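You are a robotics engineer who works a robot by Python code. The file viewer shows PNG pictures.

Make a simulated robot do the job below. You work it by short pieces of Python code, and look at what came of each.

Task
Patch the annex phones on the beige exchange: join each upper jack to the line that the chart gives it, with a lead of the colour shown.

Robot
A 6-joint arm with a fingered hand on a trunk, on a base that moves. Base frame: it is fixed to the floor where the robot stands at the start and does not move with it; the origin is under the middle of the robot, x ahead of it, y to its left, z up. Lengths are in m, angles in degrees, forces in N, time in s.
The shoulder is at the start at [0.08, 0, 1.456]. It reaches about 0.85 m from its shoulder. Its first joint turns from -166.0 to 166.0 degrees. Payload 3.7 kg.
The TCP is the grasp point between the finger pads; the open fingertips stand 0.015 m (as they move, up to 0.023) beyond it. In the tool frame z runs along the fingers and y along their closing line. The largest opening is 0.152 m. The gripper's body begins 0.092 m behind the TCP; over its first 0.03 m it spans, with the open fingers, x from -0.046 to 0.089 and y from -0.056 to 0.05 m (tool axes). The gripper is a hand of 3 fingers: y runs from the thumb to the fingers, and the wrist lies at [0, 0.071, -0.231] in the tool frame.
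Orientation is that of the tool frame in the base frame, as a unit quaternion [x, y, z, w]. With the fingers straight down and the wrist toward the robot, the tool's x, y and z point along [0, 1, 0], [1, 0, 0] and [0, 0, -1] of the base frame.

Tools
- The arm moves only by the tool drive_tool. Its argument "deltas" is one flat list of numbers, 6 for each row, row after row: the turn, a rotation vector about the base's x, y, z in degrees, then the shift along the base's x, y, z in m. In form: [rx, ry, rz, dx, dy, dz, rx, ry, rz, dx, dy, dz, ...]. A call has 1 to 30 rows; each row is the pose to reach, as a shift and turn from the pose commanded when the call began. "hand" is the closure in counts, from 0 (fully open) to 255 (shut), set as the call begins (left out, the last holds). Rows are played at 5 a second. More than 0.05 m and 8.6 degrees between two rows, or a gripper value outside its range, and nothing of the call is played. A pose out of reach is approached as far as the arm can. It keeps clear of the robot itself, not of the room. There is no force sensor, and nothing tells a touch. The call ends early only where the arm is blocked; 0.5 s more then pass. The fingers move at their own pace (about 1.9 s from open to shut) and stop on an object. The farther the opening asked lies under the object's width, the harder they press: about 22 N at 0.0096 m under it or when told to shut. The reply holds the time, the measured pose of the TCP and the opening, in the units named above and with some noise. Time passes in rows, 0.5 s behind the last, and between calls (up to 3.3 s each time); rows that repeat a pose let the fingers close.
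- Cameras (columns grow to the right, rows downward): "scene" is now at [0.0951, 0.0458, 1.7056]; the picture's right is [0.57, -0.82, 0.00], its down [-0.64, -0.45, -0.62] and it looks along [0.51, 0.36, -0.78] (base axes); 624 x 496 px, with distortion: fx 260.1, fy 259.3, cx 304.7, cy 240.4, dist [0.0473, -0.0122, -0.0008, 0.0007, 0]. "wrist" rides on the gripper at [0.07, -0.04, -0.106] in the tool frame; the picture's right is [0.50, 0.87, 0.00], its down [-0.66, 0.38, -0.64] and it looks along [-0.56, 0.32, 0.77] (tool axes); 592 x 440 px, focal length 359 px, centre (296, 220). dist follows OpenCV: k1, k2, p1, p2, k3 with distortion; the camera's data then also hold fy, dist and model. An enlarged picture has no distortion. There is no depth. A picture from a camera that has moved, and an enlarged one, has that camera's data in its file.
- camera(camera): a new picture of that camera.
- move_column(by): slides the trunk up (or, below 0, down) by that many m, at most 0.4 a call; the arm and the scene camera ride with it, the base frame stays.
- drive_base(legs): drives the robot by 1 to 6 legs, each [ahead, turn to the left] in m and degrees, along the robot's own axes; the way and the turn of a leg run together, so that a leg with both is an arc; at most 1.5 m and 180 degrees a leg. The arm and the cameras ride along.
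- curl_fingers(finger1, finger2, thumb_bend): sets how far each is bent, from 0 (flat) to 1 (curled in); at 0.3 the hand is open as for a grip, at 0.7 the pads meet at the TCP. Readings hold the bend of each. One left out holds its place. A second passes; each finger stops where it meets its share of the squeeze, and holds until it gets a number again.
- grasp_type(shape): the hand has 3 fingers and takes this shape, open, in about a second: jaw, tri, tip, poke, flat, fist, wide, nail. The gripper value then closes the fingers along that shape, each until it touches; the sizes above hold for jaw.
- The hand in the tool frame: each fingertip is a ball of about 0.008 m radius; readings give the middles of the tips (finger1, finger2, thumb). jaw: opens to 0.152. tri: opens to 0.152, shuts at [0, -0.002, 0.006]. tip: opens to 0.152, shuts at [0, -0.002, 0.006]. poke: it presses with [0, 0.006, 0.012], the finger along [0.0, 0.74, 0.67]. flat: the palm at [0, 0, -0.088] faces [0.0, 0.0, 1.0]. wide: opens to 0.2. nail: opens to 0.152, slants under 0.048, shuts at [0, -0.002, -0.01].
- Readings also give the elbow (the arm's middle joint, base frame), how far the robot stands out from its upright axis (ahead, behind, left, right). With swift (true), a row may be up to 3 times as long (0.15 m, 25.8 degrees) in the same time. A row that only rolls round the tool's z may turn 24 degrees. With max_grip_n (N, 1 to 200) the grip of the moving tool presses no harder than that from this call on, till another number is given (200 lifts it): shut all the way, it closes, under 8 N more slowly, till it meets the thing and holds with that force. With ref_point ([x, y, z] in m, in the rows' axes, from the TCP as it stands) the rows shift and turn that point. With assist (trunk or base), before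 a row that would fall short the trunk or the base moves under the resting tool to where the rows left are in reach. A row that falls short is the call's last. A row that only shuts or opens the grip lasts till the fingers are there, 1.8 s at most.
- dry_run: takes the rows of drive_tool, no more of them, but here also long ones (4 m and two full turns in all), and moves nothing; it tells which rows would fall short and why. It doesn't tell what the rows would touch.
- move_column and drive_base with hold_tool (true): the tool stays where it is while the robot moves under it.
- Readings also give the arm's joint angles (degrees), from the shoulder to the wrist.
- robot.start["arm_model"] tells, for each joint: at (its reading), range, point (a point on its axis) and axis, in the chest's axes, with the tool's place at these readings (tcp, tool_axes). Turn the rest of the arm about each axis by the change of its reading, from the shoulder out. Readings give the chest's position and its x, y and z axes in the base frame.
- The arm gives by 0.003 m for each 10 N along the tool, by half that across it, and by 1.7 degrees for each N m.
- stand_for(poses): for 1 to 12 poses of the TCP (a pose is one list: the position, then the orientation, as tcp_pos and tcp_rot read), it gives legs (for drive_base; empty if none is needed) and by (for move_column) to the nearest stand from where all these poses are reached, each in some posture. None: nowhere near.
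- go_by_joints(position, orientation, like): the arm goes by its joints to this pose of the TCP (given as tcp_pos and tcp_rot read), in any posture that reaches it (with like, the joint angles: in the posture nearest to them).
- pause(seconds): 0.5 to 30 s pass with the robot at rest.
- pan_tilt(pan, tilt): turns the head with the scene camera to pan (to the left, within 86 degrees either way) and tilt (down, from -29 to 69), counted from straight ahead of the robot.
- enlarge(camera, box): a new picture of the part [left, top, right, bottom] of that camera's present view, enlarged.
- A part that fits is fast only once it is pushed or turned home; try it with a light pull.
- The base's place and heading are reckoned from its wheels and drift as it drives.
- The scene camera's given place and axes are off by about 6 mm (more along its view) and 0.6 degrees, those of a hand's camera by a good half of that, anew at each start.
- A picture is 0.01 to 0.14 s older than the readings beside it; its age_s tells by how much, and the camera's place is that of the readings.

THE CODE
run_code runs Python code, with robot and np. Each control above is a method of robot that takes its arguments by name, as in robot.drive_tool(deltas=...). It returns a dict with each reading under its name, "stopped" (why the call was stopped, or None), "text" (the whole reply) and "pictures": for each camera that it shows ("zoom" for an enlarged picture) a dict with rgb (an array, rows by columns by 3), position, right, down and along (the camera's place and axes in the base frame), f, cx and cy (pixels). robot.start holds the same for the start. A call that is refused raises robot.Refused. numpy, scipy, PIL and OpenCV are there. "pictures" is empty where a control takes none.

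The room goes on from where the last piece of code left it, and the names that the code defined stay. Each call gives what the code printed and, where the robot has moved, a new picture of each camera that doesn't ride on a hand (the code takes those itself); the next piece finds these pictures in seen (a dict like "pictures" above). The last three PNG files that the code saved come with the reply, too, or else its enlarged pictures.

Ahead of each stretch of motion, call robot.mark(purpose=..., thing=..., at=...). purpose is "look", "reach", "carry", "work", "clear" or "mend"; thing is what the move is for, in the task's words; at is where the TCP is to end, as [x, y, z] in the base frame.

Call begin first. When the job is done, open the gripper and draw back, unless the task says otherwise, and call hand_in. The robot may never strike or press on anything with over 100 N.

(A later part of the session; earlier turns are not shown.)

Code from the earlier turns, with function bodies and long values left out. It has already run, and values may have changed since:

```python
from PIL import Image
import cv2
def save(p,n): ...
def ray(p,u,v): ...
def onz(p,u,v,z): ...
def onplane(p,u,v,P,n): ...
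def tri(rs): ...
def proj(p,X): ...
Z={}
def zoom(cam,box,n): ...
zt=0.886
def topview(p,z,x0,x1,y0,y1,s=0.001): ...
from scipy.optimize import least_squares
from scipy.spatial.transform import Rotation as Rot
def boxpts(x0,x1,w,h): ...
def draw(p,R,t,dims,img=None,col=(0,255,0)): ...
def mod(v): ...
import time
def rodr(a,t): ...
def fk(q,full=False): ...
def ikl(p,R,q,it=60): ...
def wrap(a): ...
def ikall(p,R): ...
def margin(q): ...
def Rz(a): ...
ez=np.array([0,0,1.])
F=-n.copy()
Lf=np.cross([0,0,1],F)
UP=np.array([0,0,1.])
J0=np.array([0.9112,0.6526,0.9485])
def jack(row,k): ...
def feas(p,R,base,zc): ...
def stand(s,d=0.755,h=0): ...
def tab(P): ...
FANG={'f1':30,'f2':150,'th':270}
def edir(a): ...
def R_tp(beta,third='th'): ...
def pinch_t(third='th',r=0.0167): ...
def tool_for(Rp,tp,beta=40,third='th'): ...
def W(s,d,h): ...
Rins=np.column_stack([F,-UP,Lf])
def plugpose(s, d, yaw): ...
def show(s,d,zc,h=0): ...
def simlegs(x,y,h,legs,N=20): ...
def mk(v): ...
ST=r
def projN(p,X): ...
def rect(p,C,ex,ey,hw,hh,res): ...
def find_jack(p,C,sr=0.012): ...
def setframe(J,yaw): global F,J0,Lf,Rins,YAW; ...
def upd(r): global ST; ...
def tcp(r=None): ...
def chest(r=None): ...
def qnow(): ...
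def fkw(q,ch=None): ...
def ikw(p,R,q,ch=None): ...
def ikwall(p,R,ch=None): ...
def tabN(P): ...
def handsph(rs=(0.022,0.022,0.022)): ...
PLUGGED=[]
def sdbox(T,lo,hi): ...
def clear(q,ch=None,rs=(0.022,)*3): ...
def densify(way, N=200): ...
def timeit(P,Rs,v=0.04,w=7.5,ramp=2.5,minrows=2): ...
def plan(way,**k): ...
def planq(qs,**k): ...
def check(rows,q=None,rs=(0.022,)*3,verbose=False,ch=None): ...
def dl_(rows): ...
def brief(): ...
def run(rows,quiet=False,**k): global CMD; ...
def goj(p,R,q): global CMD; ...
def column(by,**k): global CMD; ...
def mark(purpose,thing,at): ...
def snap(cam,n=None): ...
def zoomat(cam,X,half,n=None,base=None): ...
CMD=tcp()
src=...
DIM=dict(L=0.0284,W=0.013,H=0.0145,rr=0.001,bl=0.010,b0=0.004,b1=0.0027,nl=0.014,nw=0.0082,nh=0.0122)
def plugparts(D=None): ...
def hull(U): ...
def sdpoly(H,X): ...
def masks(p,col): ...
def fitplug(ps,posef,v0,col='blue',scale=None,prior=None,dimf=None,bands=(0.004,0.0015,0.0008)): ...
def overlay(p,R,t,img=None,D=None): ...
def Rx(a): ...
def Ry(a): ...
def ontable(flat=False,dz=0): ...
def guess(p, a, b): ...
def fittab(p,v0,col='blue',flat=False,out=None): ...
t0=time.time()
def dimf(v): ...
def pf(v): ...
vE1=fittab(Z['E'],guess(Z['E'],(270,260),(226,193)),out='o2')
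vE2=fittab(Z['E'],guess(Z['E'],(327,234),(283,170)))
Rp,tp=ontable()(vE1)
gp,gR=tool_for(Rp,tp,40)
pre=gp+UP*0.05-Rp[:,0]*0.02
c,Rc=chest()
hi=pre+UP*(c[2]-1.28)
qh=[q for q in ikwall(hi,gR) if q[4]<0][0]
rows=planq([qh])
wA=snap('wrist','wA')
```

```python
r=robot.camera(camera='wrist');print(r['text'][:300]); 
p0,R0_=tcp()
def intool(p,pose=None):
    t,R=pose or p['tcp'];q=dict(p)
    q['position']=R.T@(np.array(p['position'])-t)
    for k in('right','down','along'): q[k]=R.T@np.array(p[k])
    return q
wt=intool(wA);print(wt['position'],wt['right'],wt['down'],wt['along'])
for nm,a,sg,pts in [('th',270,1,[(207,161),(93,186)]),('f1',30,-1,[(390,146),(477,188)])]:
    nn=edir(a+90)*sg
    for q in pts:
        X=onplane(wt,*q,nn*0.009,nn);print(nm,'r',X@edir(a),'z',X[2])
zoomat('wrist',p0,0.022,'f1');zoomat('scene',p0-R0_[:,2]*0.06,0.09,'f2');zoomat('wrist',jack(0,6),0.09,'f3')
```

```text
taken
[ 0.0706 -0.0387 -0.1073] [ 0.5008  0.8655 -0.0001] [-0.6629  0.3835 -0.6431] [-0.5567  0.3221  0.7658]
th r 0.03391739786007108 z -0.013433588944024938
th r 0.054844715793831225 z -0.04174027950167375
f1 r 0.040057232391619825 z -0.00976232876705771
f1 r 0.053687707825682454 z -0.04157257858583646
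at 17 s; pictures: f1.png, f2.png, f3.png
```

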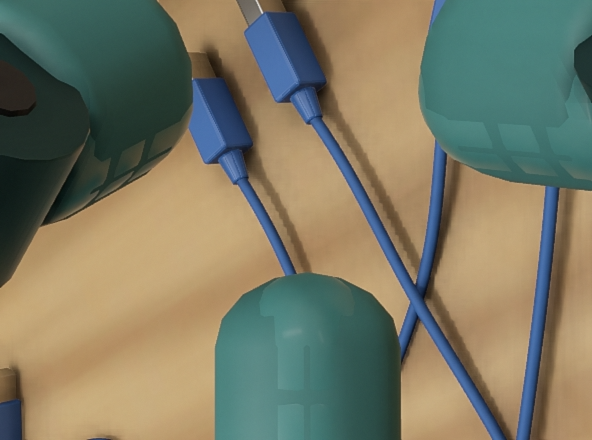

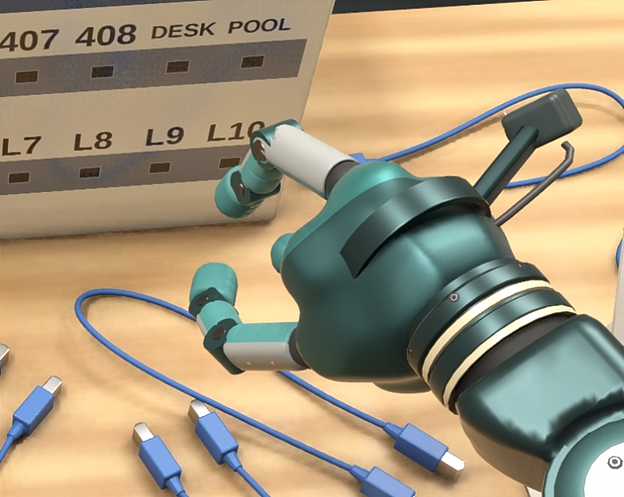

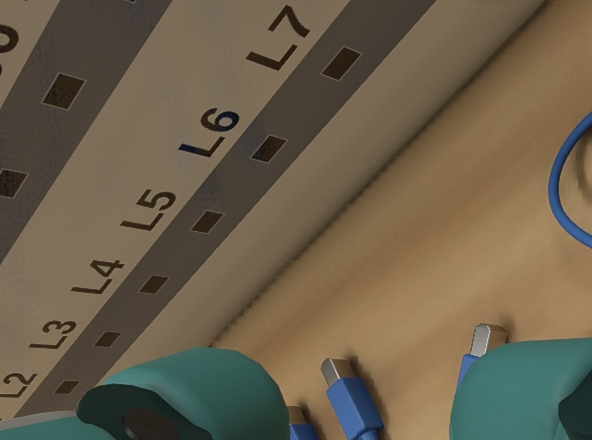

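```python
CAL=[]
def collect(cam,half=0.07,tag=None):
    base=snap(cam);H,Wd=base['rgb'].shape[:2];out=[]
    todo=[(r_,k) for r_ in (0,1) for k in range(1,11) if (r_,k) not in PLUGGED and (jack(r_,k)-base['position'])@base['along']>0.03 and 3<projN(base,jack(r_,k))[0]<Wd-3 and 3<projN(base,jack(r_,k))[1]<H-3]
    while todo:
        p=zoomat(cam,jack(*todo[0]),half,base=base);first=todo[0]
        for j in list(todo):
            X,sc=find_jack(p,jack(*j),0.01)
            if sc>0.85:
                todo.remove(j);o,d=ray(p,*projN(p,X));out.append((j,X));CAL.append(dict(cam=cam,j=j,o=o,d=d,Rc=np.column_stack([p['right'],p['down'],p['along']]),tag=tag))
        if first in todo: todo.remove(first)
    return out
for j,X in collect('wrist',tag='A'): print(j,((tabN(X)-tabN(jack(*j)))*1000).round(1))
collect('scene',0.12,tag='A')
eA=zoomat('wrist',W(0.343,0.186,0.007),0.03,'eA'); vA=fittab(eA,vE1,out='o1')
PLA=[zoomat('wrist',W(s_,d_,0.007),0.04) for s_,d_ in [(0.139,0.086),(0.18,0.086),(0.217,0.331),(0.2,0.369)]]
column(1.285-chest()[0][2])
wB=snap('wrist','wB');print(intool(wB)['position'])
```

```text
(0, 3) [-8.8 -0.   8.4]
(1, 3) [-9.4 -0.   7.9]
(0, 4) [-7.1 -0.   9.3]
(1, 4) [-7.8  0.   8.6]
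(1, 5) [-6.3  0.   9.3]
numpy/_core/fromnumeric.py:3860: RuntimeWarning: Mean of empty slice.
  return _methods._mean(a, axis=axis, dtype=dtype,
numpy/_core/_methods.py:144: RuntimeWarning: invalid value encountered in scalar divide
  ret = ret.dtype.type(ret / rcount)
plug centre s,d [324.4 183.1] yaw rel 36.0 edge rms nan
t 19.9 stop None tcp(s,d,h) [352.3 208.4  78.8] err(s,d,h) [-0.2 -3.   3.2] rot err [-0.09  0.13  0.07] q [ 48.4  19.6  96.2  78.7 -68.2 118.1] chest z 1.2848 w 0.028 r [21.4 21.8 22.4] bend [0.63, 0.63, 0.63]
[ 0.0695 -0.0397 -0.104 ]
at 20 s; pictures: scene, eA.png, o1.png, wB.png
```

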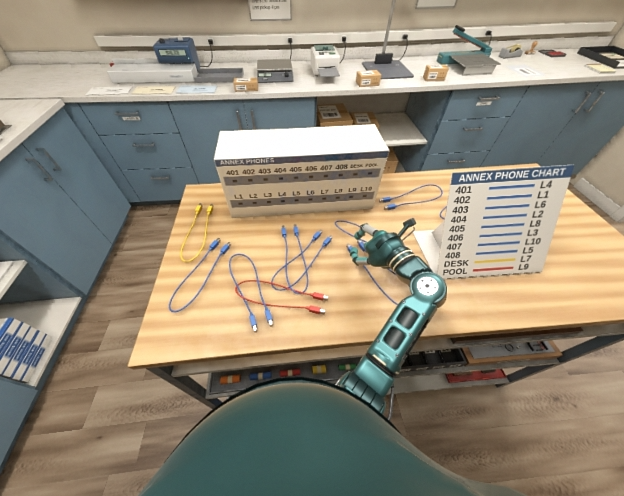

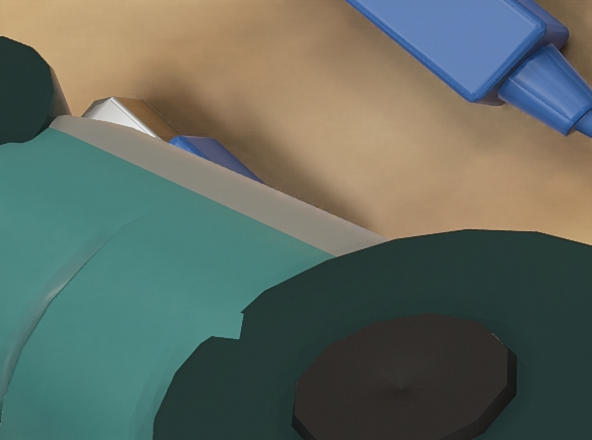

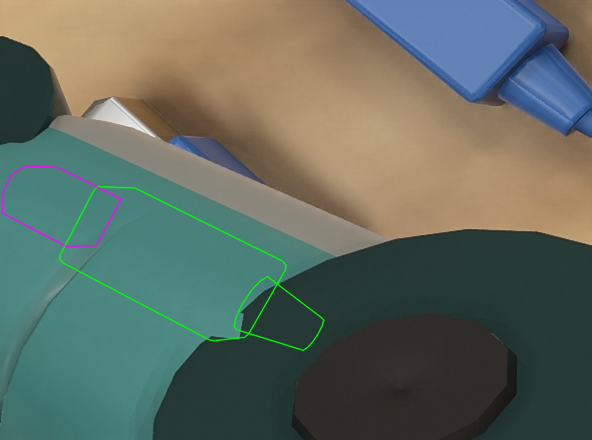

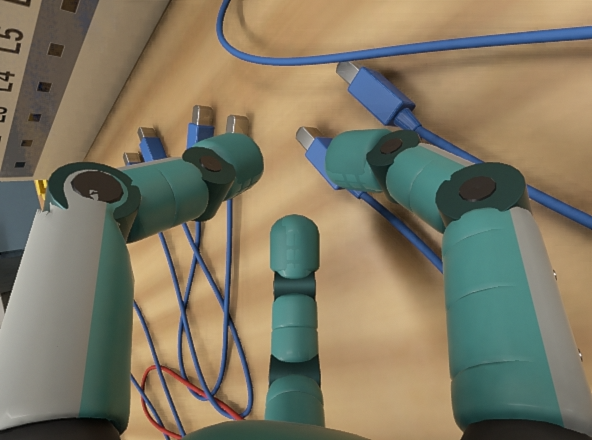

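```python
w2_=snap('wrist');print(wB['position'],w2_['position'],intool(w2_,CMD)['position'],intool(w2_)['position'])
print(wA['position'],Z['eA']['position'],Z['f3']['position'])
p=zoomat('wrist',jack(0,4),0.12,'g1');zoomat('wrist',W(0.36,0.18,0.007),0.035,'g2');zoomat('wrist',W(0.21,0.11,0.007),0.06,'g3')
```

```text
[0.7294 0.1985 1.0622] [0.7294 0.1985 1.0622] [ 0.0704 -0.0444 -0.1037] [ 0.0695 -0.0397 -0.104 ]
[0.7279 0.1974 1.2338] [0.7279 0.1974 1.2338] [0.7279 0.1974 1.2338]
at 20 s; pictures: g1.png, g2.png, g3.png
```

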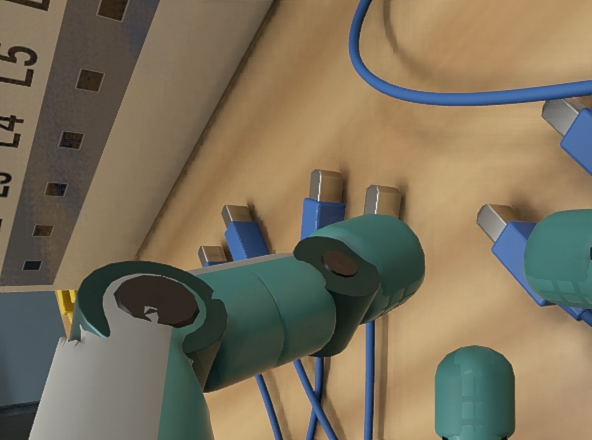

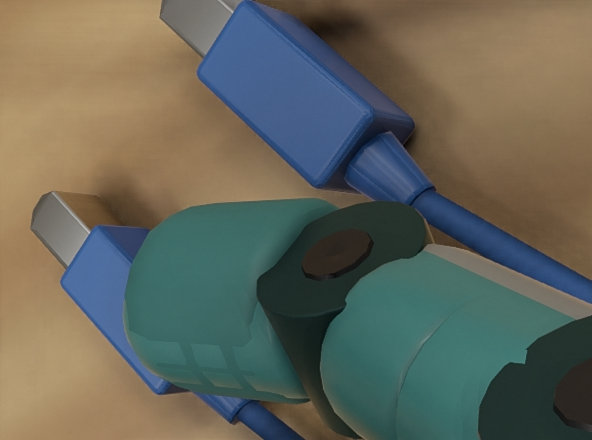

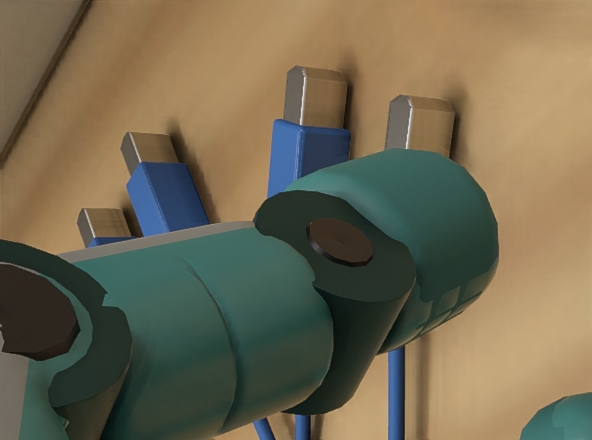

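```python
tl=np.radians(40.05)
CR=np.column_stack([edir(60),edir(150)*np.cos(tl)-ez*np.sin(tl),edir(150)*np.sin(tl)+ez*np.cos(tl)]);CT=np.array([0.07,-0.0404,-0.106])
def camR(p): return Rot.from_matrix(np.column_stack([p['right'],p['down'],p['along']])).as_matrix()
def toolfrom(p):
    R=camR(p)@CR.T;return np.array(p['position'])-R@CT,R
CAL=[]
def addobs(p,cam,key,uv,sig=1.0):
    o,d=ray(p,*uv);CAL.append(dict(cam=cam,key=key,o=o,dc=camR(p).T@d,Rc=camR(p),sig=sig))
def harvest(p,cam,sr=0.018,th=0.85,show=False):
    H,Wd=p['rgb'].shape[:2];out=[]
    for r_ in (0,1):
        for k in range(1,11):
            C=jack(r_,k)
            if (r_,k) in PLUGGED or (C-p['position'])@p['along']<0.03: continue
            u_=projN(p,C)
            if not(-40<u_[0]<Wd+40 and -40<u_[1]<H+40): continue
            X,sc=find_jack(p,C,sr)
            if sc>th:
                out.append(((r_,k),X));addobs(p,cam,('J',r_,k),projN(p,X))
                if show: print((r_,k),((tabN(X)-tabN(C))*1000).round(1),round(sc,2))
    return out
print(len(harvest(Z['x1'],'scene')),len(harvest(Z['x2'],'scene')))
harvest(Z['f3'],'wrist',show=True);print()
harvest(zoomat('wrist',jack(0,5),0.05),'wrist',show=True);harvest(zoomat('wrist',jack(0,2),0.06),'wrist',show=True)
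for k in (2,5,8): print(len(harvest(zoomat('scene',jack(0,k)+UP*0.046,0.08),'scene')))
zoomat('scene',toolfrom(w2_)[0]-UP*0.02,0.05,'g4')
zoom('wrist',[205,110,385,280],'g5');print(Z['g5']['f'],Z['f1']['f'])
```

```text
10 12
(0, 2) [-10.4  -0.    7.7] 0.93
(0, 3) [-8.6  0.   8.6] 0.95
(0, 4) [-7.   0.   9.6] 0.94
(0, 5) [-5.8 -0.  10.4] 0.93
(0, 6) [-4.6 -0.  11.3] 0.92
(0, 7) [-3.8 -0.  12.1] 0.93
(1, 6) [-5.2  0.  10.1] 0.93

(0, 3) [-7.6  0.  11.6] 0.92
(0, 4) [-6.3  0.  12.1] 0.92
(0, 5) [-5.4 -0.  12.5] 0.91
(0, 1) [-10.7  -0.   10.8] 0.95
(0, 2) [-9.1  0.  11.3] 0.9
(0, 3) [-7.6 -0.  11.6] 0.92
10
14
12
930.2 1338.2
at 20 s; pictures: g4.png, g5.png
```

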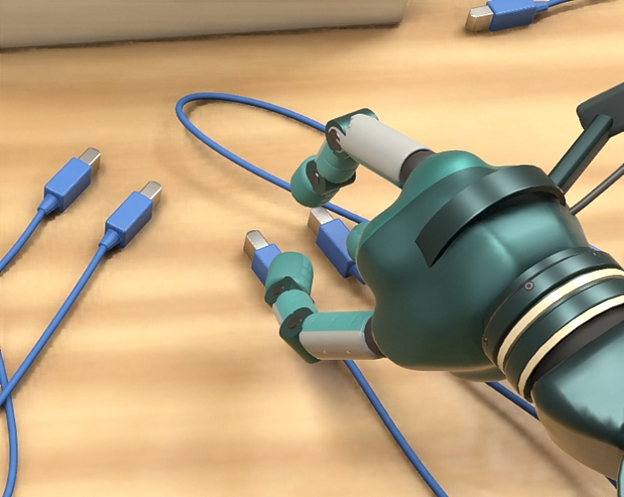

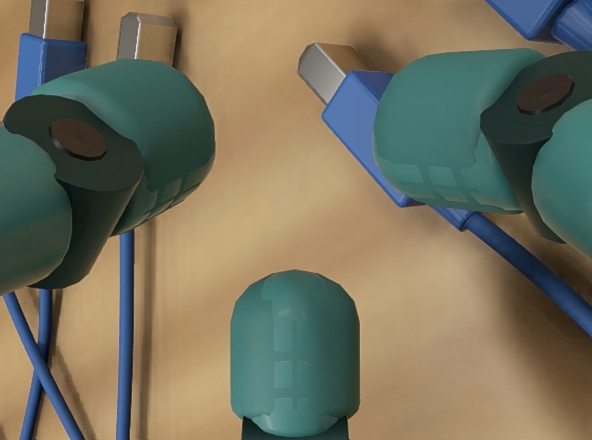

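```python
TB=toolfrom(w2_);TIPS=np.array(ST['fingertips'])
def drawtips(p,T,tips,img=None,rad=0.008):
    img=p['rgb'].copy() if img is None else img
    for t in tips:
        X=T[0]+T[1]@t;u_=projN(p,X);rr=p['f']*rad/((X-p['position'])@p['along'])
        cv2.circle(img,tuple((u_*16).astype(int).tolist()),int(rr*16),(255,255,0),1,cv2.LINE_AA,4);cv2.circle(img,tuple((u_*16).astype(int).tolist()),16,(255,255,0),1,cv2.LINE_AA,4)
    return img
Image.fromarray(drawtips(Z['g5'],TB,TIPS)).save('o1.png');Image.fromarray(drawtips(Z['g4'],TB,TIPS)).save('o2.png')
Image.fromarray(drawtips(Z['h2'],toolfrom(Z['h2']),np.array(robot.start['fingertips']))).save('o3.png')
print([projN(Z['g5'],TB[0]+TB[1]@t) for t in TIPS])
def plugobs(p,cam,key,v0,col='blue'):
    v,e=fitplug([p],ontable(),v0,col,[1e-3,1e-3,2],bands=(0.01,0.004,0.0015,0.0008))
    X=np.array([v[0],v[1],zt+0.0075]);addobs(p,cam,('P',key),projN(p,X),1.5);print(key,cam,(tabN(X)*1000).round(1),round(v[2]-YAW,1),round(e,2));return v
v=plugobs(Z['g2'],'wrist','E2',guess(Z['g2'],(425,198),(175,0)))
plugobs(Z['E'],'scene','E2',vE2)
plugobs(Z['E'],'scene','D1',guess(Z['E'],(50,170),(94,114)));plugobs(Z['E'],'scene','D2',guess(Z['E'],(102,204),(146,146)))
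plugobs(Z['g4'],'scene','D1',guess(Z['g4'],(44,212),(96,152)));plugobs(Z['g4'],'scene','D2',guess(Z['g4'],(104,248),(157,185)))
vr1=plugobs(Z['R'],'scene','R1',guess(Z['R'],(490,271),(584,291)),'red');vr2=plugobs(Z['R'],'scene','R2',guess(Z['R'],(471,343),(567,363)),'red')
plugobs(PLA[2],'wrist','R1',vr1,'red');plugobs(PLA[3],'wrist','R2',vr2,'red')
plugobs(Z['f1'],'wrist','C2',guess(Z['f1'],(312,118),(250,-10)));
pc=zoomat('scene',W(0.16,0.09,0),0.04)
vC2=plugobs(pc,'scene','C2',np.r_[W(0.18,0.086,0)[:2],12])
```

```text
[array([429.8799, 152.919 ]), array([299.8338, 324.1799]), array([160.882 , 149.8574])]
E2 wrist [369.1 163.1   7.5] 19.8 0.49
E2 scene [381.1 172.5   7.5] 20.1 0.29
D1 scene [242.1 114.9   7.5] -41.2 0.35
D2 scene [271.5 142.4   7.5] -40.6 0.4
D1 scene [243.  111.8   7.5] -41.3 0.33
D2 scene [272.6 139.3   7.5] -40.8 0.36
R1 scene [219.7 332.4   7.5] -110.2 0.2
R2 scene [205.7 370.3   7.5] -110.1 0.2
R1 wrist [209.2 334.5   7.5] -109.9 0.23
R2 wrist [195.2 373.5   7.5] -109.9 0.23
C2 wrist [162.9  82.5   7.5] 4.2 0.23
C2 scene [177.8  84.    7.5] 3.2 0.29
at 20 s; pictures: o1.png, o2.png, o3.png
```

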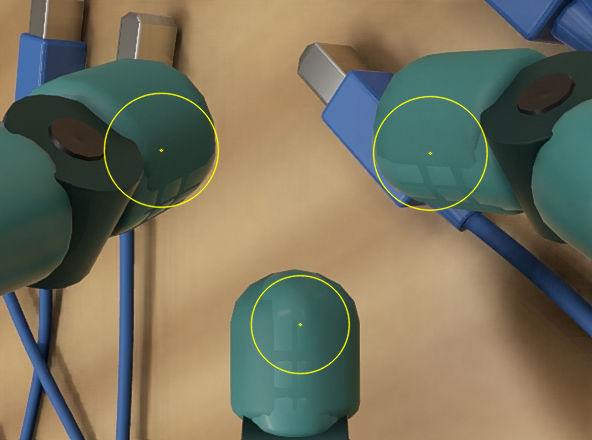

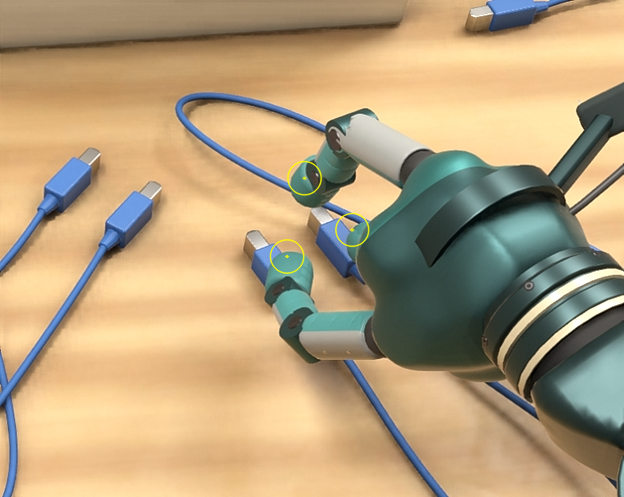

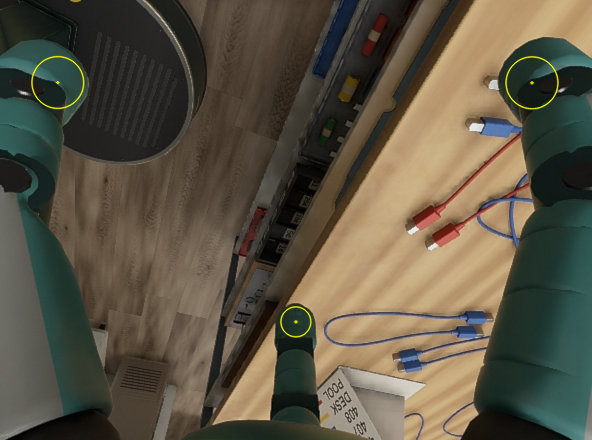

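```python
for i,uv in enumerate([(428,141),(295,320),(158,137)]): addobs(Z['g5'],'wrist',('X',tuple(TB[0]+TB[1]@TIPS[i])),uv,1.2)
for i,uv in [(1,(289,270)),(2,(309,189))]: addobs(Z['g4'],'scene',('X',tuple(TB[0]+TB[1]@TIPS[i])),uv,1.5)
PITCH=0.046;ROWS=0.092
def jack(row,k): return J0-Lf*PITCH*(k-1)+UP*ROWS*row
def BA(CAL,verbose=True):
    pk=sorted({c['key'][1] for c in CAL if c['key'][0]=='P'})
    x0=np.zeros(19+2*len(pk));x0[12:19]=np.r_[J0,YAW,PITCH,ROWS,zt]
    for i,k in enumerate(pk):
        c=[c for c in CAL if c['key']==('P',k)][0];d=c['Rc']@c['dc'];x0[19+2*i:21+2*i]=(c['o']+d*(zt+0.0075-c['o'][2])/d[2])[:2]
    def res(x):
        out=[];E={'wrist':(x[0:3],Rot.from_rotvec(np.radians(x[3:6])).as_matrix()),'scene':(x[6:9],Rot.from_rotvec(np.radians(x[9:12])).as_matrix())}
        L_=Rz(x[15])[:,1]
        for c in CAL:
            k=c['key']
            if k[0]=='J': X=x[12:15]-L_*x[16]*(k[2]-1)+UP*x[17]*k[1]
            elif k[0]=='P': i=pk.index(k[1]);X=np.r_[x[19+2*i:21+2*i],x[18]+0.0075]
            else: X=np.array(k[1])
            dt,dR=E[c['cam']];v=c['Rc'].T@(X-c['o'])-dt;d=dR@c['dc']
            e=v-d*(v@d);out.append(e/(c['sig']*0.0006))
        out+= [x[0:3]/0.003,x[3:6]/0.35,x[6:9]/np.array([0.006,0.006,0.009]),x[9:12]/0.6]
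        return np.concatenate(out)
    s=least_squares(res,x0,x_scale=np.r_[[1e-3]*3,[.1]*3,[1e-3]*3,[.1]*3,[1e-3]*3,.1,1e-4,1e-4,[1e-3]*(1+2*len(pk))],loss='soft_l1',f_scale=2)
    sd=np.sqrt(np.diag(np.linalg.inv(s.jac.T@s.jac)))
    if verbose:
        x=s.x;print('wrist',x[:3]*1000,x[3:6],'\nscene',x[6:9]*1000,x[9:12],'\nexch',x[12:19],'\nsd',sd[:19])
        r=np.linalg.norm(s.fun[:3*len(CAL)].reshape(-1,3),axis=1);print('rms',np.sqrt((r**2).mean()),[(CAL[i]['cam'],CAL[i]['key'][:3] if CAL[i]['key'][0]!='X' else 'tip',round(r[i],1)) for i in np.argsort(-r)[:6]])
    return s.x
xb=BA(CAL)
```

```text
wrist [ 1.1272  2.0481 -2.3891] [ 0.158  -0.151  -0.0063] 
scene [ 0.1404  0.8574 -0.9749] [ 0.4701 -0.2028 -0.485 ] 
exch [0.8991 0.6619 0.9657 8.2671 0.046  0.09   0.901 ] 
sd [0.0006 0.0007 0.0011 0.2031 0.1431 0.2222 0.0027 0.0021 0.0022 0.1405
 0.1934 0.224  0.0019 0.0012 0.0012 0.2938 0.0001 0.0002 0.0012]
rms 0.36367237338616726 [('wrist', 'tip', np.float64(1.4)), ('wrist', 'tip', np.float64(1.3)), ('scene', 'tip', np.float64(1.3)), ('scene', 'tip', np.float64(1.2)), ('wrist', ('J', 1, 6), np.float64(1.0)), ('wrist', ('J', 0, 1), np.float64(0.8))]
at 20 s; pictures: none, as the robot has not moved
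```

```python
src=r'''
def applyBA(x):
    global CORR,PITCH,ROWS,zt
    CORR={'wrist':(x[0:3],Rot.from_rotvec(np.radians(x[3:6])).as_matrix()),'scene':(x[6:9],Rot.from_rotvec(np.radians(x[9:12])).as_matrix())}
    setframe(x[12:15],x[15]);PITCH,ROWS,zt=x[16:19]
def corr(p,cam):
    raw=p.get('raw',p);q=dict(raw);q['raw']=raw;q['cam']=cam
    dt,dR=CORR[cam];Rc=camR(raw);R=Rc@dR
    q['position']=np.array(raw['position'])+Rc@dt;q['right'],q['down'],q['along']=R.T
    return q
def snap(cam,n=None):
    p=corr(robot.camera(camera=cam)['pictures'][cam],cam)
    if n: Z[n]=p;save(p,n+'.png')
    return p
def zoomat(cam,X,half,n=None,base=None):
    base=base or snap(cam);u_=projN(base,X);H,Wd=base['rgb'].shape[:2]
    dist=(np.array(X)-base['position'])@base['along'];hh=min(max(half*base['f']/dist,H/14),H/2);hw=hh*Wd/H
    cx=np.clip(u_[0],hw,Wd-hw);cy=np.clip(u_[1],hh,H-hh)
    p=corr(robot.enlarge(camera=cam,box=[int(round(b)) for b in (max(0,cx-hw),max(0,cy-hh),min(Wd,cx+hw),min(H,cy+hh))])['pictures']['zoom'],cam)
    if n: Z[n]=p;save(p,n+'.png')
    return p
def addobs(p,cam,key,uv,sig=1.0):
    p=p.get('raw',p);o,d=ray(p,*uv);CAL.append(dict(cam=cam,key=key,o=o,dc=camR(p).T@d,Rc=camR(p),sig=sig))
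def here(): return toolfrom(robot.camera(camera='wrist')['pictures']['wrist'])
def sync():
    global CMD
    T=here();print('sync',((tabN(T[0])-tabN(CMD[0]))*1000).round(1),np.degrees(Rot.from_matrix(T[1]@CMD[1].T).as_rotvec()).round(2));CMD=T
def handsph(rs=(0.022,0.022,0.022)):
    S=[]
    for a,r in zip((30,150,270),rs):
        e=edir(a); k=[(r,0.006),(0.021+0.73*r,-0.012),(0.043+0.5*r if r<0.03 else 0.052+0.2*r,-0.042),(0.036,-0.088)]
        S.append((e*k[0][0]+ez*k[0][1],0.009,'tip'))
        for (r0,z0),(r1,z1) in zip(k[:-1],k[1:]):
            for t in (0.5,1): S.append((e*(r0+(r1-r0)*t)+ez*(z0+(z1-z0)*t),0.010,'fing'))
    for a in range(0,360,30):
        for z in (-0.10,-0.13): S.append((edir(a)*0.038+ez*z,0.012,'palm'))
    S.append((np.array([0.073,-0.042,-0.108]),0.016,'cam'))
    S.append((np.array([0,0.026,-0.177]),0.038,'flange'))
    return S
'''
exec(src);open('lib3.py','w').write(src)
applyBA(xb);sync()
def dimf(v): return dict(DIM,L=v[3],W=v[4],H=v[5])
def pf(v): R=Rz(v[2]);return R,np.array([v[0],v[1],zt+v[5]/2])+R[:,0]*v[3]/2
for nm,a,b,col in [('w4',(555,235),(100,200),'blue'),('w3',(375,45),(80,245),'red'),('w3',(528,190),(238,372),'red'),('g2',(425,198),(175,0),'blue')]:
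    p=corr(Z[nm],'wrist');g=guess(p,a,b)
    v,e=fitplug([p],pf,np.r_[g,0.027,0.0125,0.0145],col,[1e-3,1e-3,2]+[1e-3]*3,dimf=dimf,prior=lambda v:(v[3:]-np.array([0.027,0.0125,0.0145]))*1000*0.3);print(v,e)
p=zoomat('wrist',W(0.352,0.17,0.007),0.04)
g=guess(corr(Z['g2'],'wrist'),(245,412),(45,205));vE1=fittab(p,g);vE2=fittab(p,guess(corr(Z['g2'],'wrist'),(425,198),(175,0)))
im=overlay(p,*ontable()(vE1));Image.fromarray(overlay(p,*ontable()(vE2),img=im)).save('o1.png')
ps=corr(Z['E'],'scene');fittab(ps,guess(ps,(270,260),(226,193)))
```

```text
sync [-1.  -3.9  1.4] [-0.07  0.11  0.08]
[   0.546     0.5234 -156.7339    0.0269    0.0126    0.015 ] 0.16243855190950562
[   0.5683    0.4067 -102.4775    0.0279    0.0127    0.0145] 0.19089244475522124
[   0.6073    0.3982 -102.6955    0.0278    0.0126    0.0146] 0.16526109570168274
[ 0.7845  0.2659 28.218   0.0268  0.0124  0.0158] 0.17866808661958153
plug centre s,d [338. 184.] yaw rel 20.2 edge rms 0.246
plug centre s,d [375.1 170.3] yaw rel 20.4 edge rms 0.287
plug centre s,d [338.4 183.8] yaw rel 19.3 edge rms 0.350
at 20 s; pictures: o1.png
```

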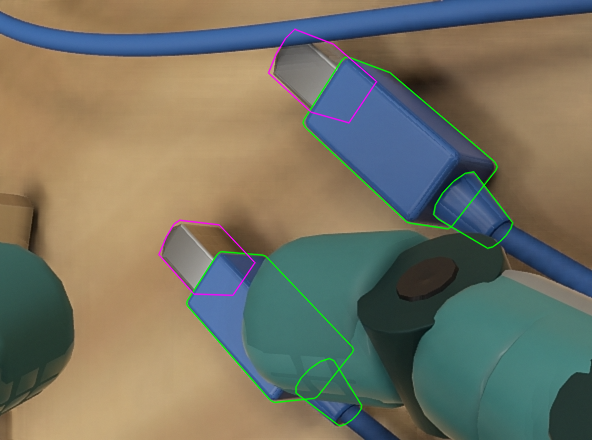

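```python
DIM.update(L=0.0273,W=0.0125,H=0.015,nl=0.0135,nw=0.008,nh=0.0117)
PINCH_P=np.array([-0.0208,0,0.0036])
def pinch_t(third='th',r=0.017): return -0.5*r*edir(FANG[third])+np.array([0,0,0.006])
vE1=fittab(p,vE1)
Rp,tp=ontable()(vE1); gp,gR=tool_for(Rp,tp,40)
rows=plan([(gp+UP*0.018-Rp[:,0]*0.002,gR),(gp,gR)],v=0.015);check(rows)
run(rows,hand=211);sync()
p=zoomat('wrist',tp-Rp[:,0]*0.012,0.03);v=fittab(p,vE1)
im=drawtips(p,CMD,np.array(ST['fingertips']),img=overlay(p,*ontable()(v)));Image.fromarray(im).save('o1.png')
R_,t_=ontable()(v)
print([(R_.T@(CMD[0]+CMD[1]@x-t_)*1000).round(1) for x in np.array(ST['fingertips'])])
zoomat('scene',tp,0.045,'o2');
```

```text
plug centre s,d [337.7 183.7] yaw rel 19.9 edge rms 0.153
rows 6 ikerr 0.0000 margin 47 maxstep 3 q_end [ 46.  19.  88.  82. -65. 109.] {'table': (0.0, 'tip', 5), 'exch': (0.163, 'tip', 4), 'chart': (0.107, 'cam', 0)}
t 21.4 stop None tcp(s,d,h) [340.9 190.9  21.7] err(s,d,h) [1.1 1.3 0.3] rot err [-0.05  0.18 -0.25] q [ 45.9  18.9  88.3  81.6 -65.  109.1] chest z 1.2847 w 0.0262 r [21.4 21.8 20.9] bend [0.63, 0.63, 0.63]
sync [ 1.6  0.9 -0.2] [ 0.11  0.16 -0.16]
plug centre s,d [339.2 184.1] yaw rel 19.7 edge rms 0.170
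[array([-22.6, -18.5,   1.7]), array([-23. ,  18.9,   1.4]), array([-2.3,  0.3, 25.8])]
at 21 s; pictures: scene, o1.png, o2.png
```

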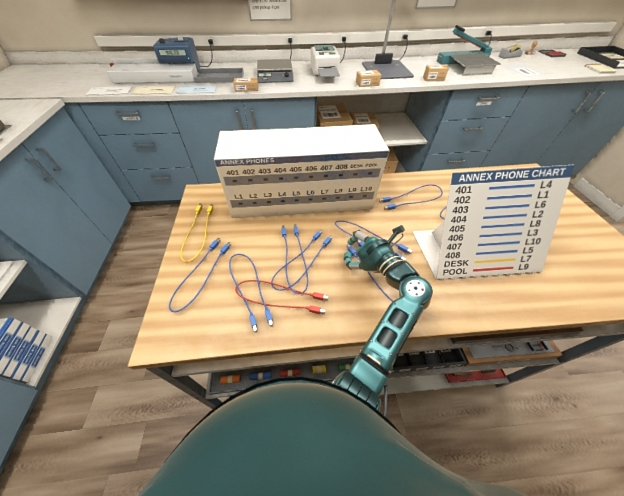

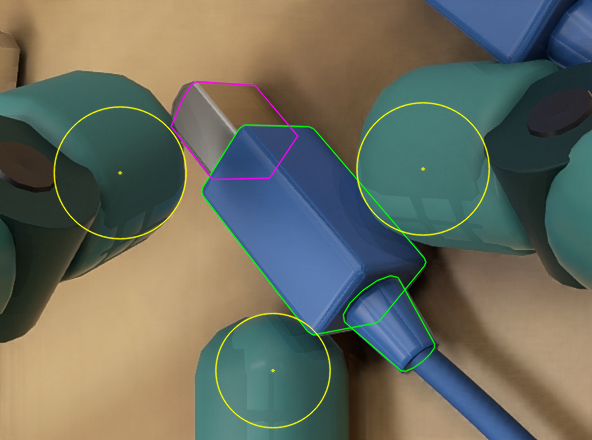

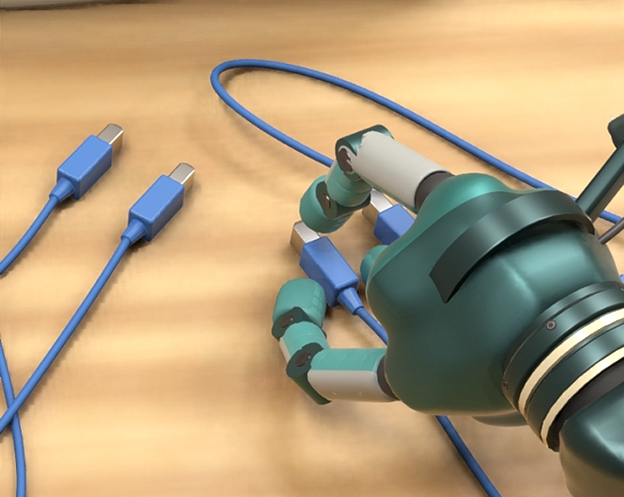

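```python
r=run([CMD],hand=255);print(ST['fingertips'])
T=here();print(((tabN(T[0])-tabN(CMD[0]))*1000).round(1))
def inhand_pose(T,third='th'):
    def f(v): # offsets of the plug from nominal: x,y,z (m), pitch, yaw, roll
        R0n=R_tp(40,third);Rr=R0n@Ry(v[3])@Rz(v[4])@Rx(v[5])
        return T[1]@Rr,T[0]+T[1]@(pinch_t(third)+Rr@(-PINCH_P+v[:3]))
    return f
def fithand(v0=None,col='blue',third='th',out='o1',scene=False):
    T=here();f=inhand_pose(T,third);v0=np.zeros(6) if v0 is None else v0;R_,t_=f(v0)
    ps=[zoomat('wrist',t_-R_[:,0]*0.012,0.028)]
    v,e=fitplug(ps,f,v0,col,[1e-3]*3+[2]*3,prior=lambda v:np.array([v[1]/0.0005,v[4]/4,v[5]/4])*2)
    Image.fromarray(overlay(ps[0],*f(v))).save(out+'.png');print('in hand: shift mm',(v[:3]*1000).round(1),'pitch,yaw,roll',v[3:].round(1),'rms %.3f'%e)
    return v,ps[0]
vh,ph=fithand();zoomat('scene',tp,0.045,'o2');
```

```text
t 23.4 stop None tcp(s,d,h) [341.2 190.6  22. ] err(s,d,h) [-0.2  0.1  0.8] rot err [-0.16  0.02 -0.09] q [ 45.9  18.9  88.3  81.5 -64.9 109.2] chest z 1.2847 w 0.0071 r [13.1 13.9  0.6] bend [0.68, 0.68, 0.75]
[[0.0109, 0.0072, 0.0055], [-0.0121, 0.0068, 0.0045], [0.0002, -0.0006, 0.0017]]
[ 0.2 -0.2  0.3]
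in hand: shift mm [-1.9 -1.7  3.3] pitch,yaw,roll [ 2.3 -0.6  0. ] rms 0.214
at 23 s; pictures: scene, o1.png, o2.png
```

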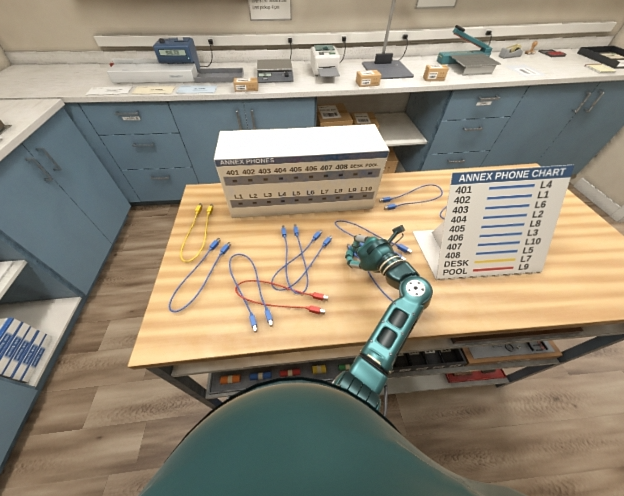

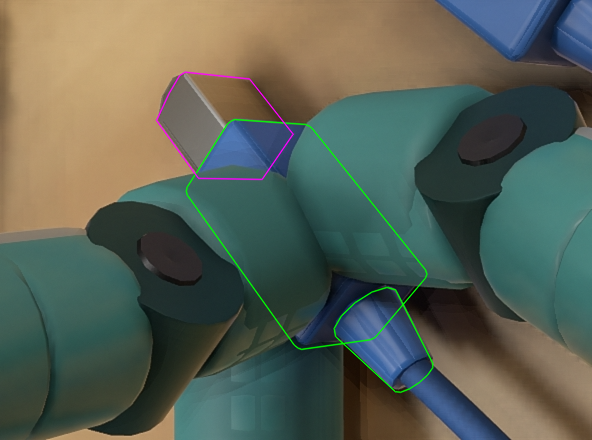

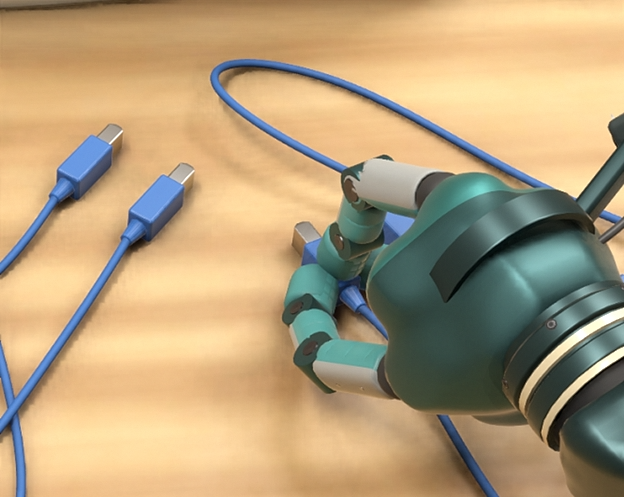

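```python
mark('carry','blue lead for 407-L10, first plug',tool_for(Rins,jack(0,10))[0])
run(plan([(CMD[0]+UP*0.05,CMD[1])],v=0.02));print(ST['fingertips'])
vh,ph=fithand();T=here();zoomat('scene',T[0],0.035,'o2');
```

```text
t 24.9 stop None tcp(s,d,h) [340.8 191.1  71.3] err(s,d,h) [-0.6  0.6  0.1] rot err [-0.16  0.02 -0.09] q [ 45.9  21.   95.9  77.2 -66.8 119.6] chest z 1.2847 w 0.0069 r [13.1 13.9  0.6] bend [0.68, 0.68, 0.75]
[[0.0109, 0.0072, 0.0055], [-0.0121, 0.0068, 0.0045], [0.0002, -0.0006, 0.0017]]
in hand: shift mm [0.  0.1 0.4] pitch,yaw,roll [ 0.7 -1.4  1.8] rms 0.212
at 25 s; pictures: scene, o1.png, o2.png
```

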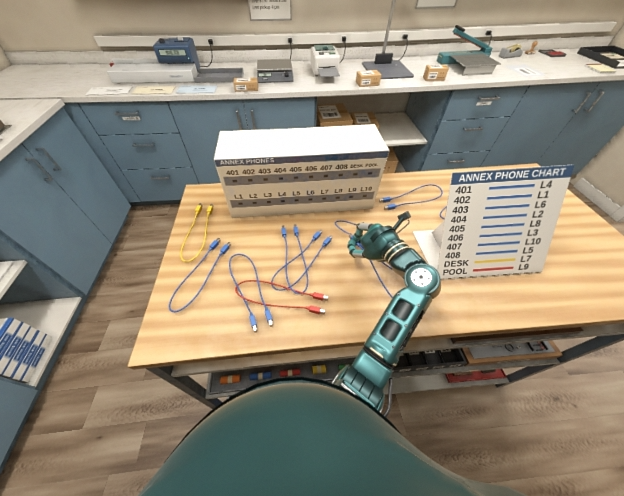

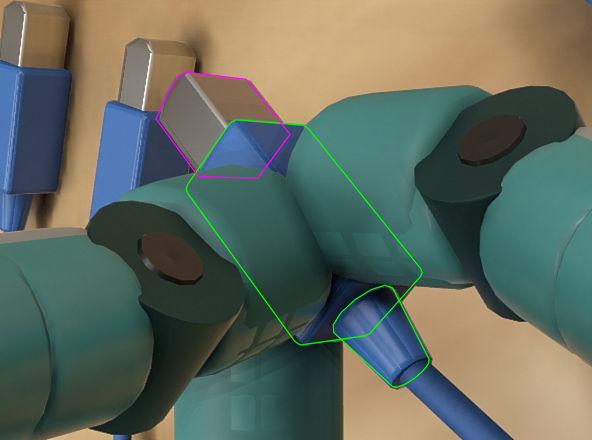

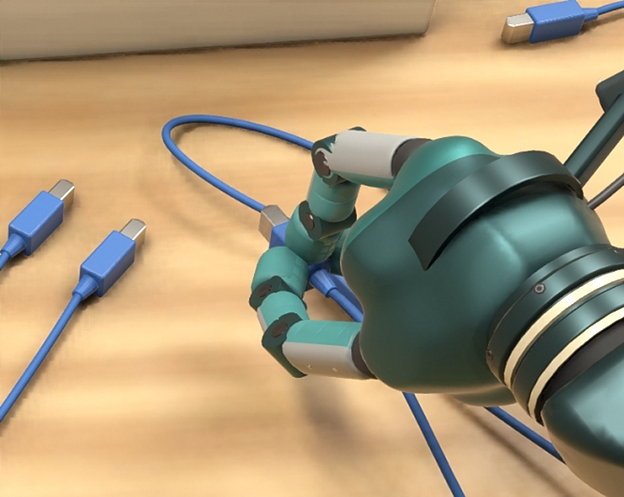

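```python
def sethand(v,third='th'):
    global HAND; R_,t_=inhand_pose((np.zeros(3),np.eye(3)),third)(v); HAND=(t_,R_)
def toolfor(Rp,tp): R=Rp@HAND[1].T; return tp-R@HAND[0],R
def pp(s,d,h,yaw=0,roll=0,pitch=0): return toolfor(Rz(YAW+yaw)@Ry(pitch)@Rx(-roll),W(s,d,h))
sethand(np.zeros(6))
RS=(0.013,0.013,0.002)
rows=plan([pp(0.365,0.14,0.28,10,15),pp(0.40,0.18,0.52,0,40),pp(0.49,0.285,0.545,-8,55),pp(0.585,0.305,0.535,-12,60)],v=0.04)
q=check(rows,rs=RS,verbose=True);print(robot.dry_run(deltas=dl_(rows))['text'])
```

```text
0 [342. 188.  79.] [ 46.  21.  97.  76. -67. 121.] 0.0
1 [344. 183. 101.] [ 45.  23. 100.  73. -67. 125.] 0.0
2 [348. 175. 136.] [ 44.  26. 104.  69. -67. 130.] 0.0
3 [352. 168. 174.] [ 43.  29. 107.  64. -68. 135.] 0.0
4 [356. 164. 211.] [ 42.  33. 110.  59. -70. 140.] 0.0
5 [360. 161. 249.] [ 41.  37. 112.  55. -72. 144.] 0.0
6 [364. 160. 288.] [ 41.  42. 114.  51. -75. 147.] 0.0
7 [368. 161. 326.] [ 40.  47. 116.  48. -78. 149.] 0.0
8 [370. 164. 364.] [ 39.  52. 116.  45. -82. 150.] 0.0
9 [373. 168. 402.] [ 39.  58. 116.  43. -86. 151.] 0.0
10 [375. 173. 440.] [ 38.  64. 115.  41. -90. 151.] 0.0
11 [379. 180. 477.] [ 38.  69. 114.  39. -93. 150.] 0.0
12 [385. 190. 514.] [ 38.  75. 113.  38. -96. 148.] 0.0
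13 [398. 211. 536.] [  39.   77.  114.   36. -100.  144.] 0.0
14 [417. 243. 545.] [  43.   78.  118.   39. -103.  143.] 0.0
15 [439. 274. 550.] [  48.   79.  120.   43. -104.  143.] 0.0
16 [467. 300. 553.] [  54.   78.  120.   46. -103.  140.] 0.0
17 [504. 310. 552.] [  58.   77.  118.   47. -100.  134.] 0.0
18 [539. 317. 548.] [ 61.  76. 114.  49. -96. 129.] 0.0
19 [562. 321. 544.] [ 63.  75. 112.  49. -94. 125.] 0.0
20 [569. 322. 542.] [ 63.  74. 111.  50. -93. 124.] 0.0
rows 21 ikerr 0.0000 margin 11 maxstep 6 q_end [ 63.  74. 111.  50. -93. 124.] {'table': (0.061, 'tip', 0), 'exch': (0.147, 'tip', 5), 'chart': (0.114, 'cam', 0)}
every row is in reach
fingertips at the last pose, as now bent (base frame): [[0.661, 0.04, 1.449], [0.662, 0.052, 1.429], [0.663, 0.053, 1.443]]
at 25 s; pictures: scene
```

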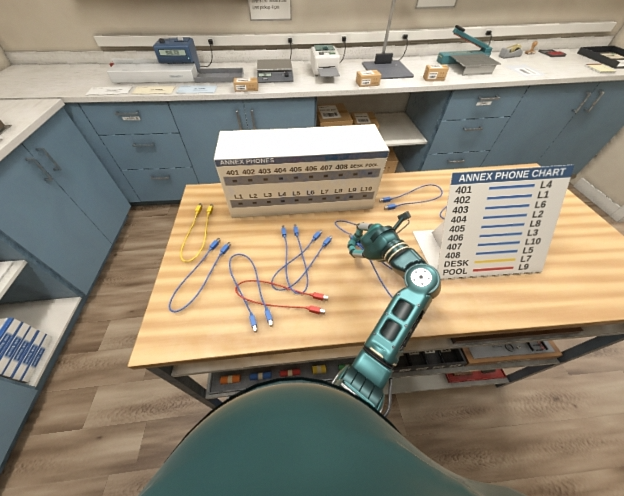

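```python
run(rows);print(ST['fingertips'])
zoomat('scene',W(0.52,0.33,0.1),0.3,'o2');
```

```text
t 29.6 stop None tcp(s,d,h) [568.1 322.6 543.5] err(s,d,h) [-1.   0.6  1.5] rot err [-0.03  0.02  0.34] q [ 63.5  74.5 110.4  49.9 -93.2 123.7] chest z 1.2847 w 0.0068 r [12.3 13.9  0.9] bend [0.68, 0.68, 0.73]
[[0.0107, 0.0061, 0.0053], [-0.0121, 0.0068, 0.0045], [0.0001, -0.0009, 0.0023]]
at 30 s; pictures: scene, o2.png
```

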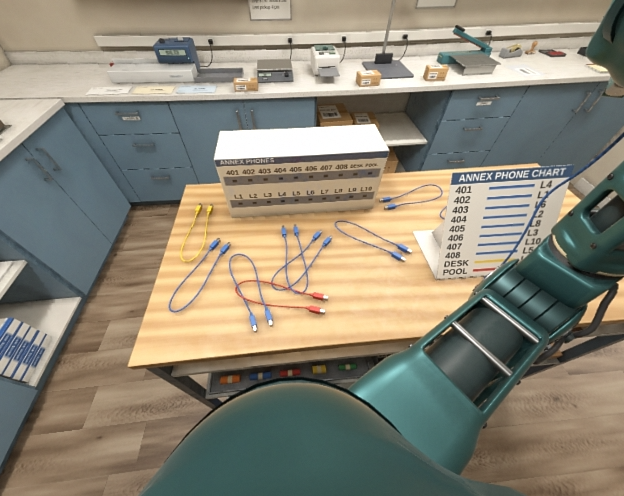

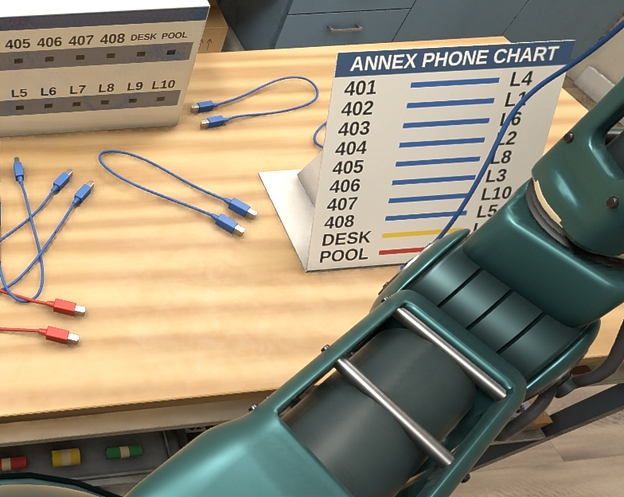

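```python
po=Z['o2']
for uv in [(620,22),(572,63),(515,110),(490,152),(445,232),(402,267)]:
    o,d=ray(po,*uv);print(uv,[(tabN(onplane(po,*uv,W(0,dd,0),F))*1000).round(0) for dd in (0.35,0.385,0.42)])
snap('wrist','w');vh,ph=fithand();zoom('scene',[450,200,560,300],'o3');
```

```text
(620, 22) [array([611., 350., 414.]), array([558., 385., 439.]), array([506., 420., 464.])]
(572, 63) [array([602., 350., 378.]), array([551., 385., 407.]), array([499., 420., 436.])]
(515, 110) [array([588., 350., 330.]), array([539., 385., 364.]), array([489., 420., 399.])]
(490, 152) [array([601., 350., 278.]), array([550., 385., 318.]), array([499., 420., 358.])]
(445, 232) [array([637., 350., 147.]), array([582., 385., 202.]), array([527., 420., 257.])]
(402, 267) [array([625., 350.,  76.]), array([571., 385., 139.]), array([517., 420., 202.])]
in hand: shift mm [-0.5 -0.8  1.4] pitch,yaw,roll [ 1.4 -2.3  2.8] rms 0.165
at 34 s; pictures: w.png, o1.png, o3.png
```

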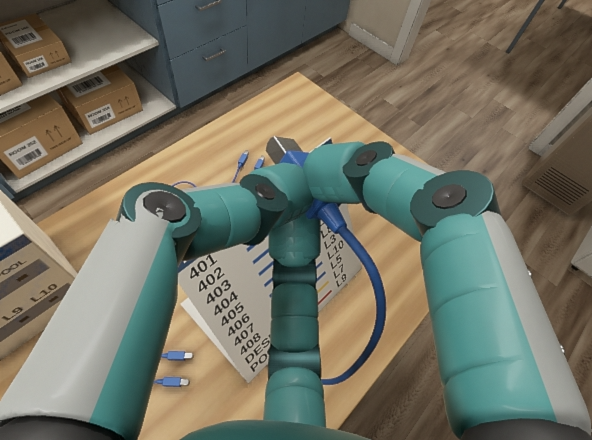

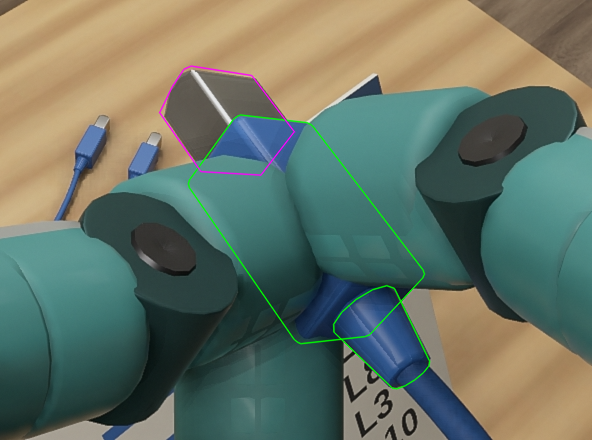

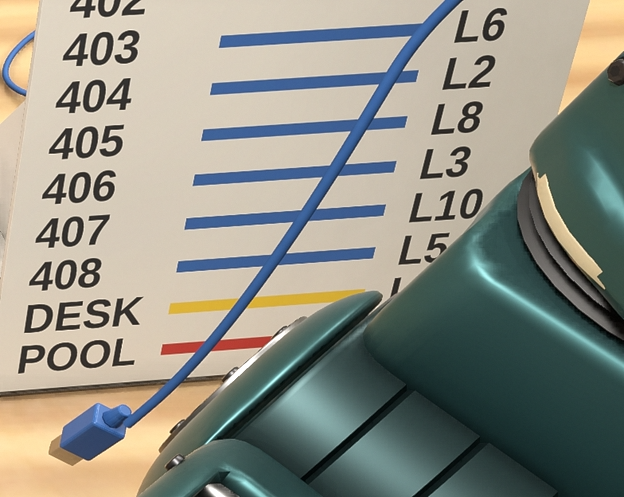

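```python
w=Z['w'];ph=corr(zoom('wrist',[160,130,280,220],'o1'),'wrist')
for uv in [(243,160),(260,163),(185,183),(178,355),(173,382)]: print(tabN(onz(w,*uv,zt+0.007)))
p3=corr(Z['o3'],'scene')
for dd in (0.35,0.37,0.39): print(tabN(onplane(p3,58,455,W(0,dd,0),F)),tabN(onplane(p3,125,415,W(0,dd,0),F)))
fithand(out='o2');zoom('scene',[450,200,560,300],'o3');
```

```text
[ 0.8579 -0.0564  0.007 ]
[ 0.8814 -0.0242  0.007 ]
[ 0.7207 -0.0893  0.007 ]
[0.4972 0.1905 0.007 ]
[0.4669 0.2187 0.007 ]
[0.5686 0.35   0.0143] [0.5877 0.35   0.0523]
[0.5414 0.37   0.0542] [0.5593 0.37   0.0898]
[0.5142 0.39   0.0942] [0.5309 0.39   0.1273]
in hand: shift mm [-0.5 -0.6  0.9] pitch,yaw,roll [ 1.5 -2.2  2.8] rms 0.165
at 38 s; pictures: o1.png, o2.png, o3.png
```

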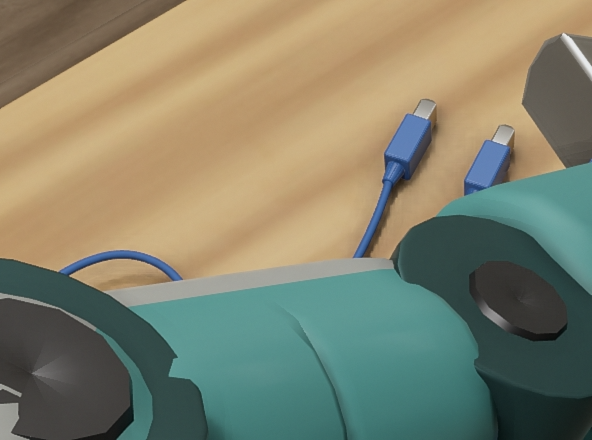

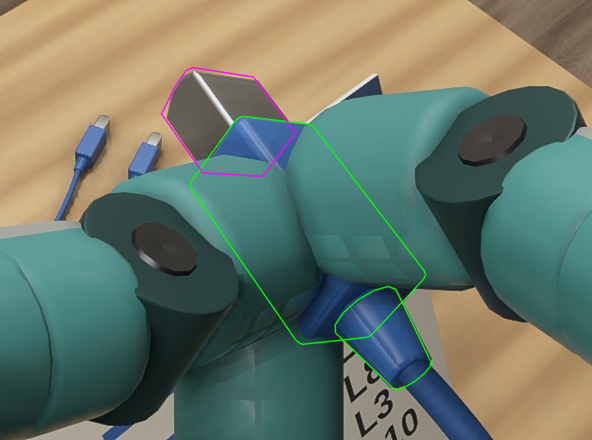

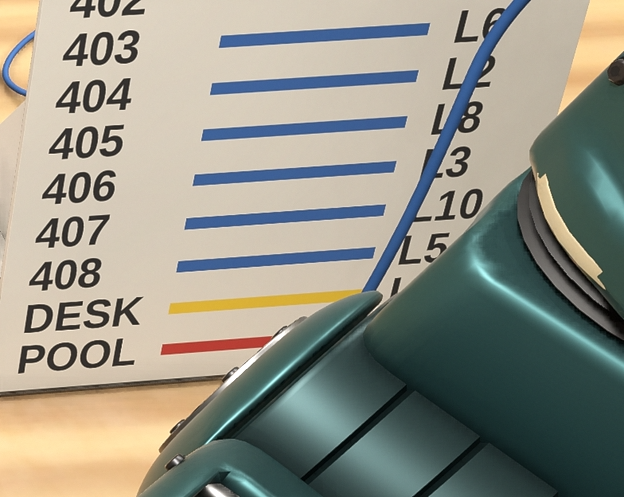

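```python
hj=J0[2]-zt
rows=plan([pp(0.578,0.318,0.47,-12,62),pp(0.505,0.32,0.385,-8,68),pp(0.428,0.295,0.29,-4,77),pp(0.405,0.19,0.17,0,87),pp(0.412,0.085,0.085,0,90),pp(0.414,0.030,hj,0,90)],v=0.03)
q=check(rows,rs=RS)
run(rows);print(ST['fingertips'])
snap('wrist','w');zoomat('scene',W(0.47,0.25,0.0),0.2,'o2');
```

```text
rows 25 ikerr 0.0000 margin -2 maxstep 10 q_end [ 24.  28.  63.  89. -22.   2.] {'table': (0.012, 'fing', 24), 'exch': (0.034, 'fing', 24), 'chart': (0.149, 'tip', 16)}
t 44.3 stop None tcp(s,d,h) [449.9 328.4 345.8] err(s,d,h) [ 49.9 278.5 281.1] rot err [17.68  1.49 -5.79] q [ 55.3  32.1 146.8  47.4 -89.1 107. ] chest z 1.2847 w 0.0068 r [12.3 13.9  0.6] bend [0.68, 0.68, 0.73]
[[0.0107, 0.0061, 0.0053], [-0.0121, 0.0068, 0.0045], [-0.0001, -0.0006, 0.0028]]
at 44 s; pictures: scene, w.png, o2.png
```

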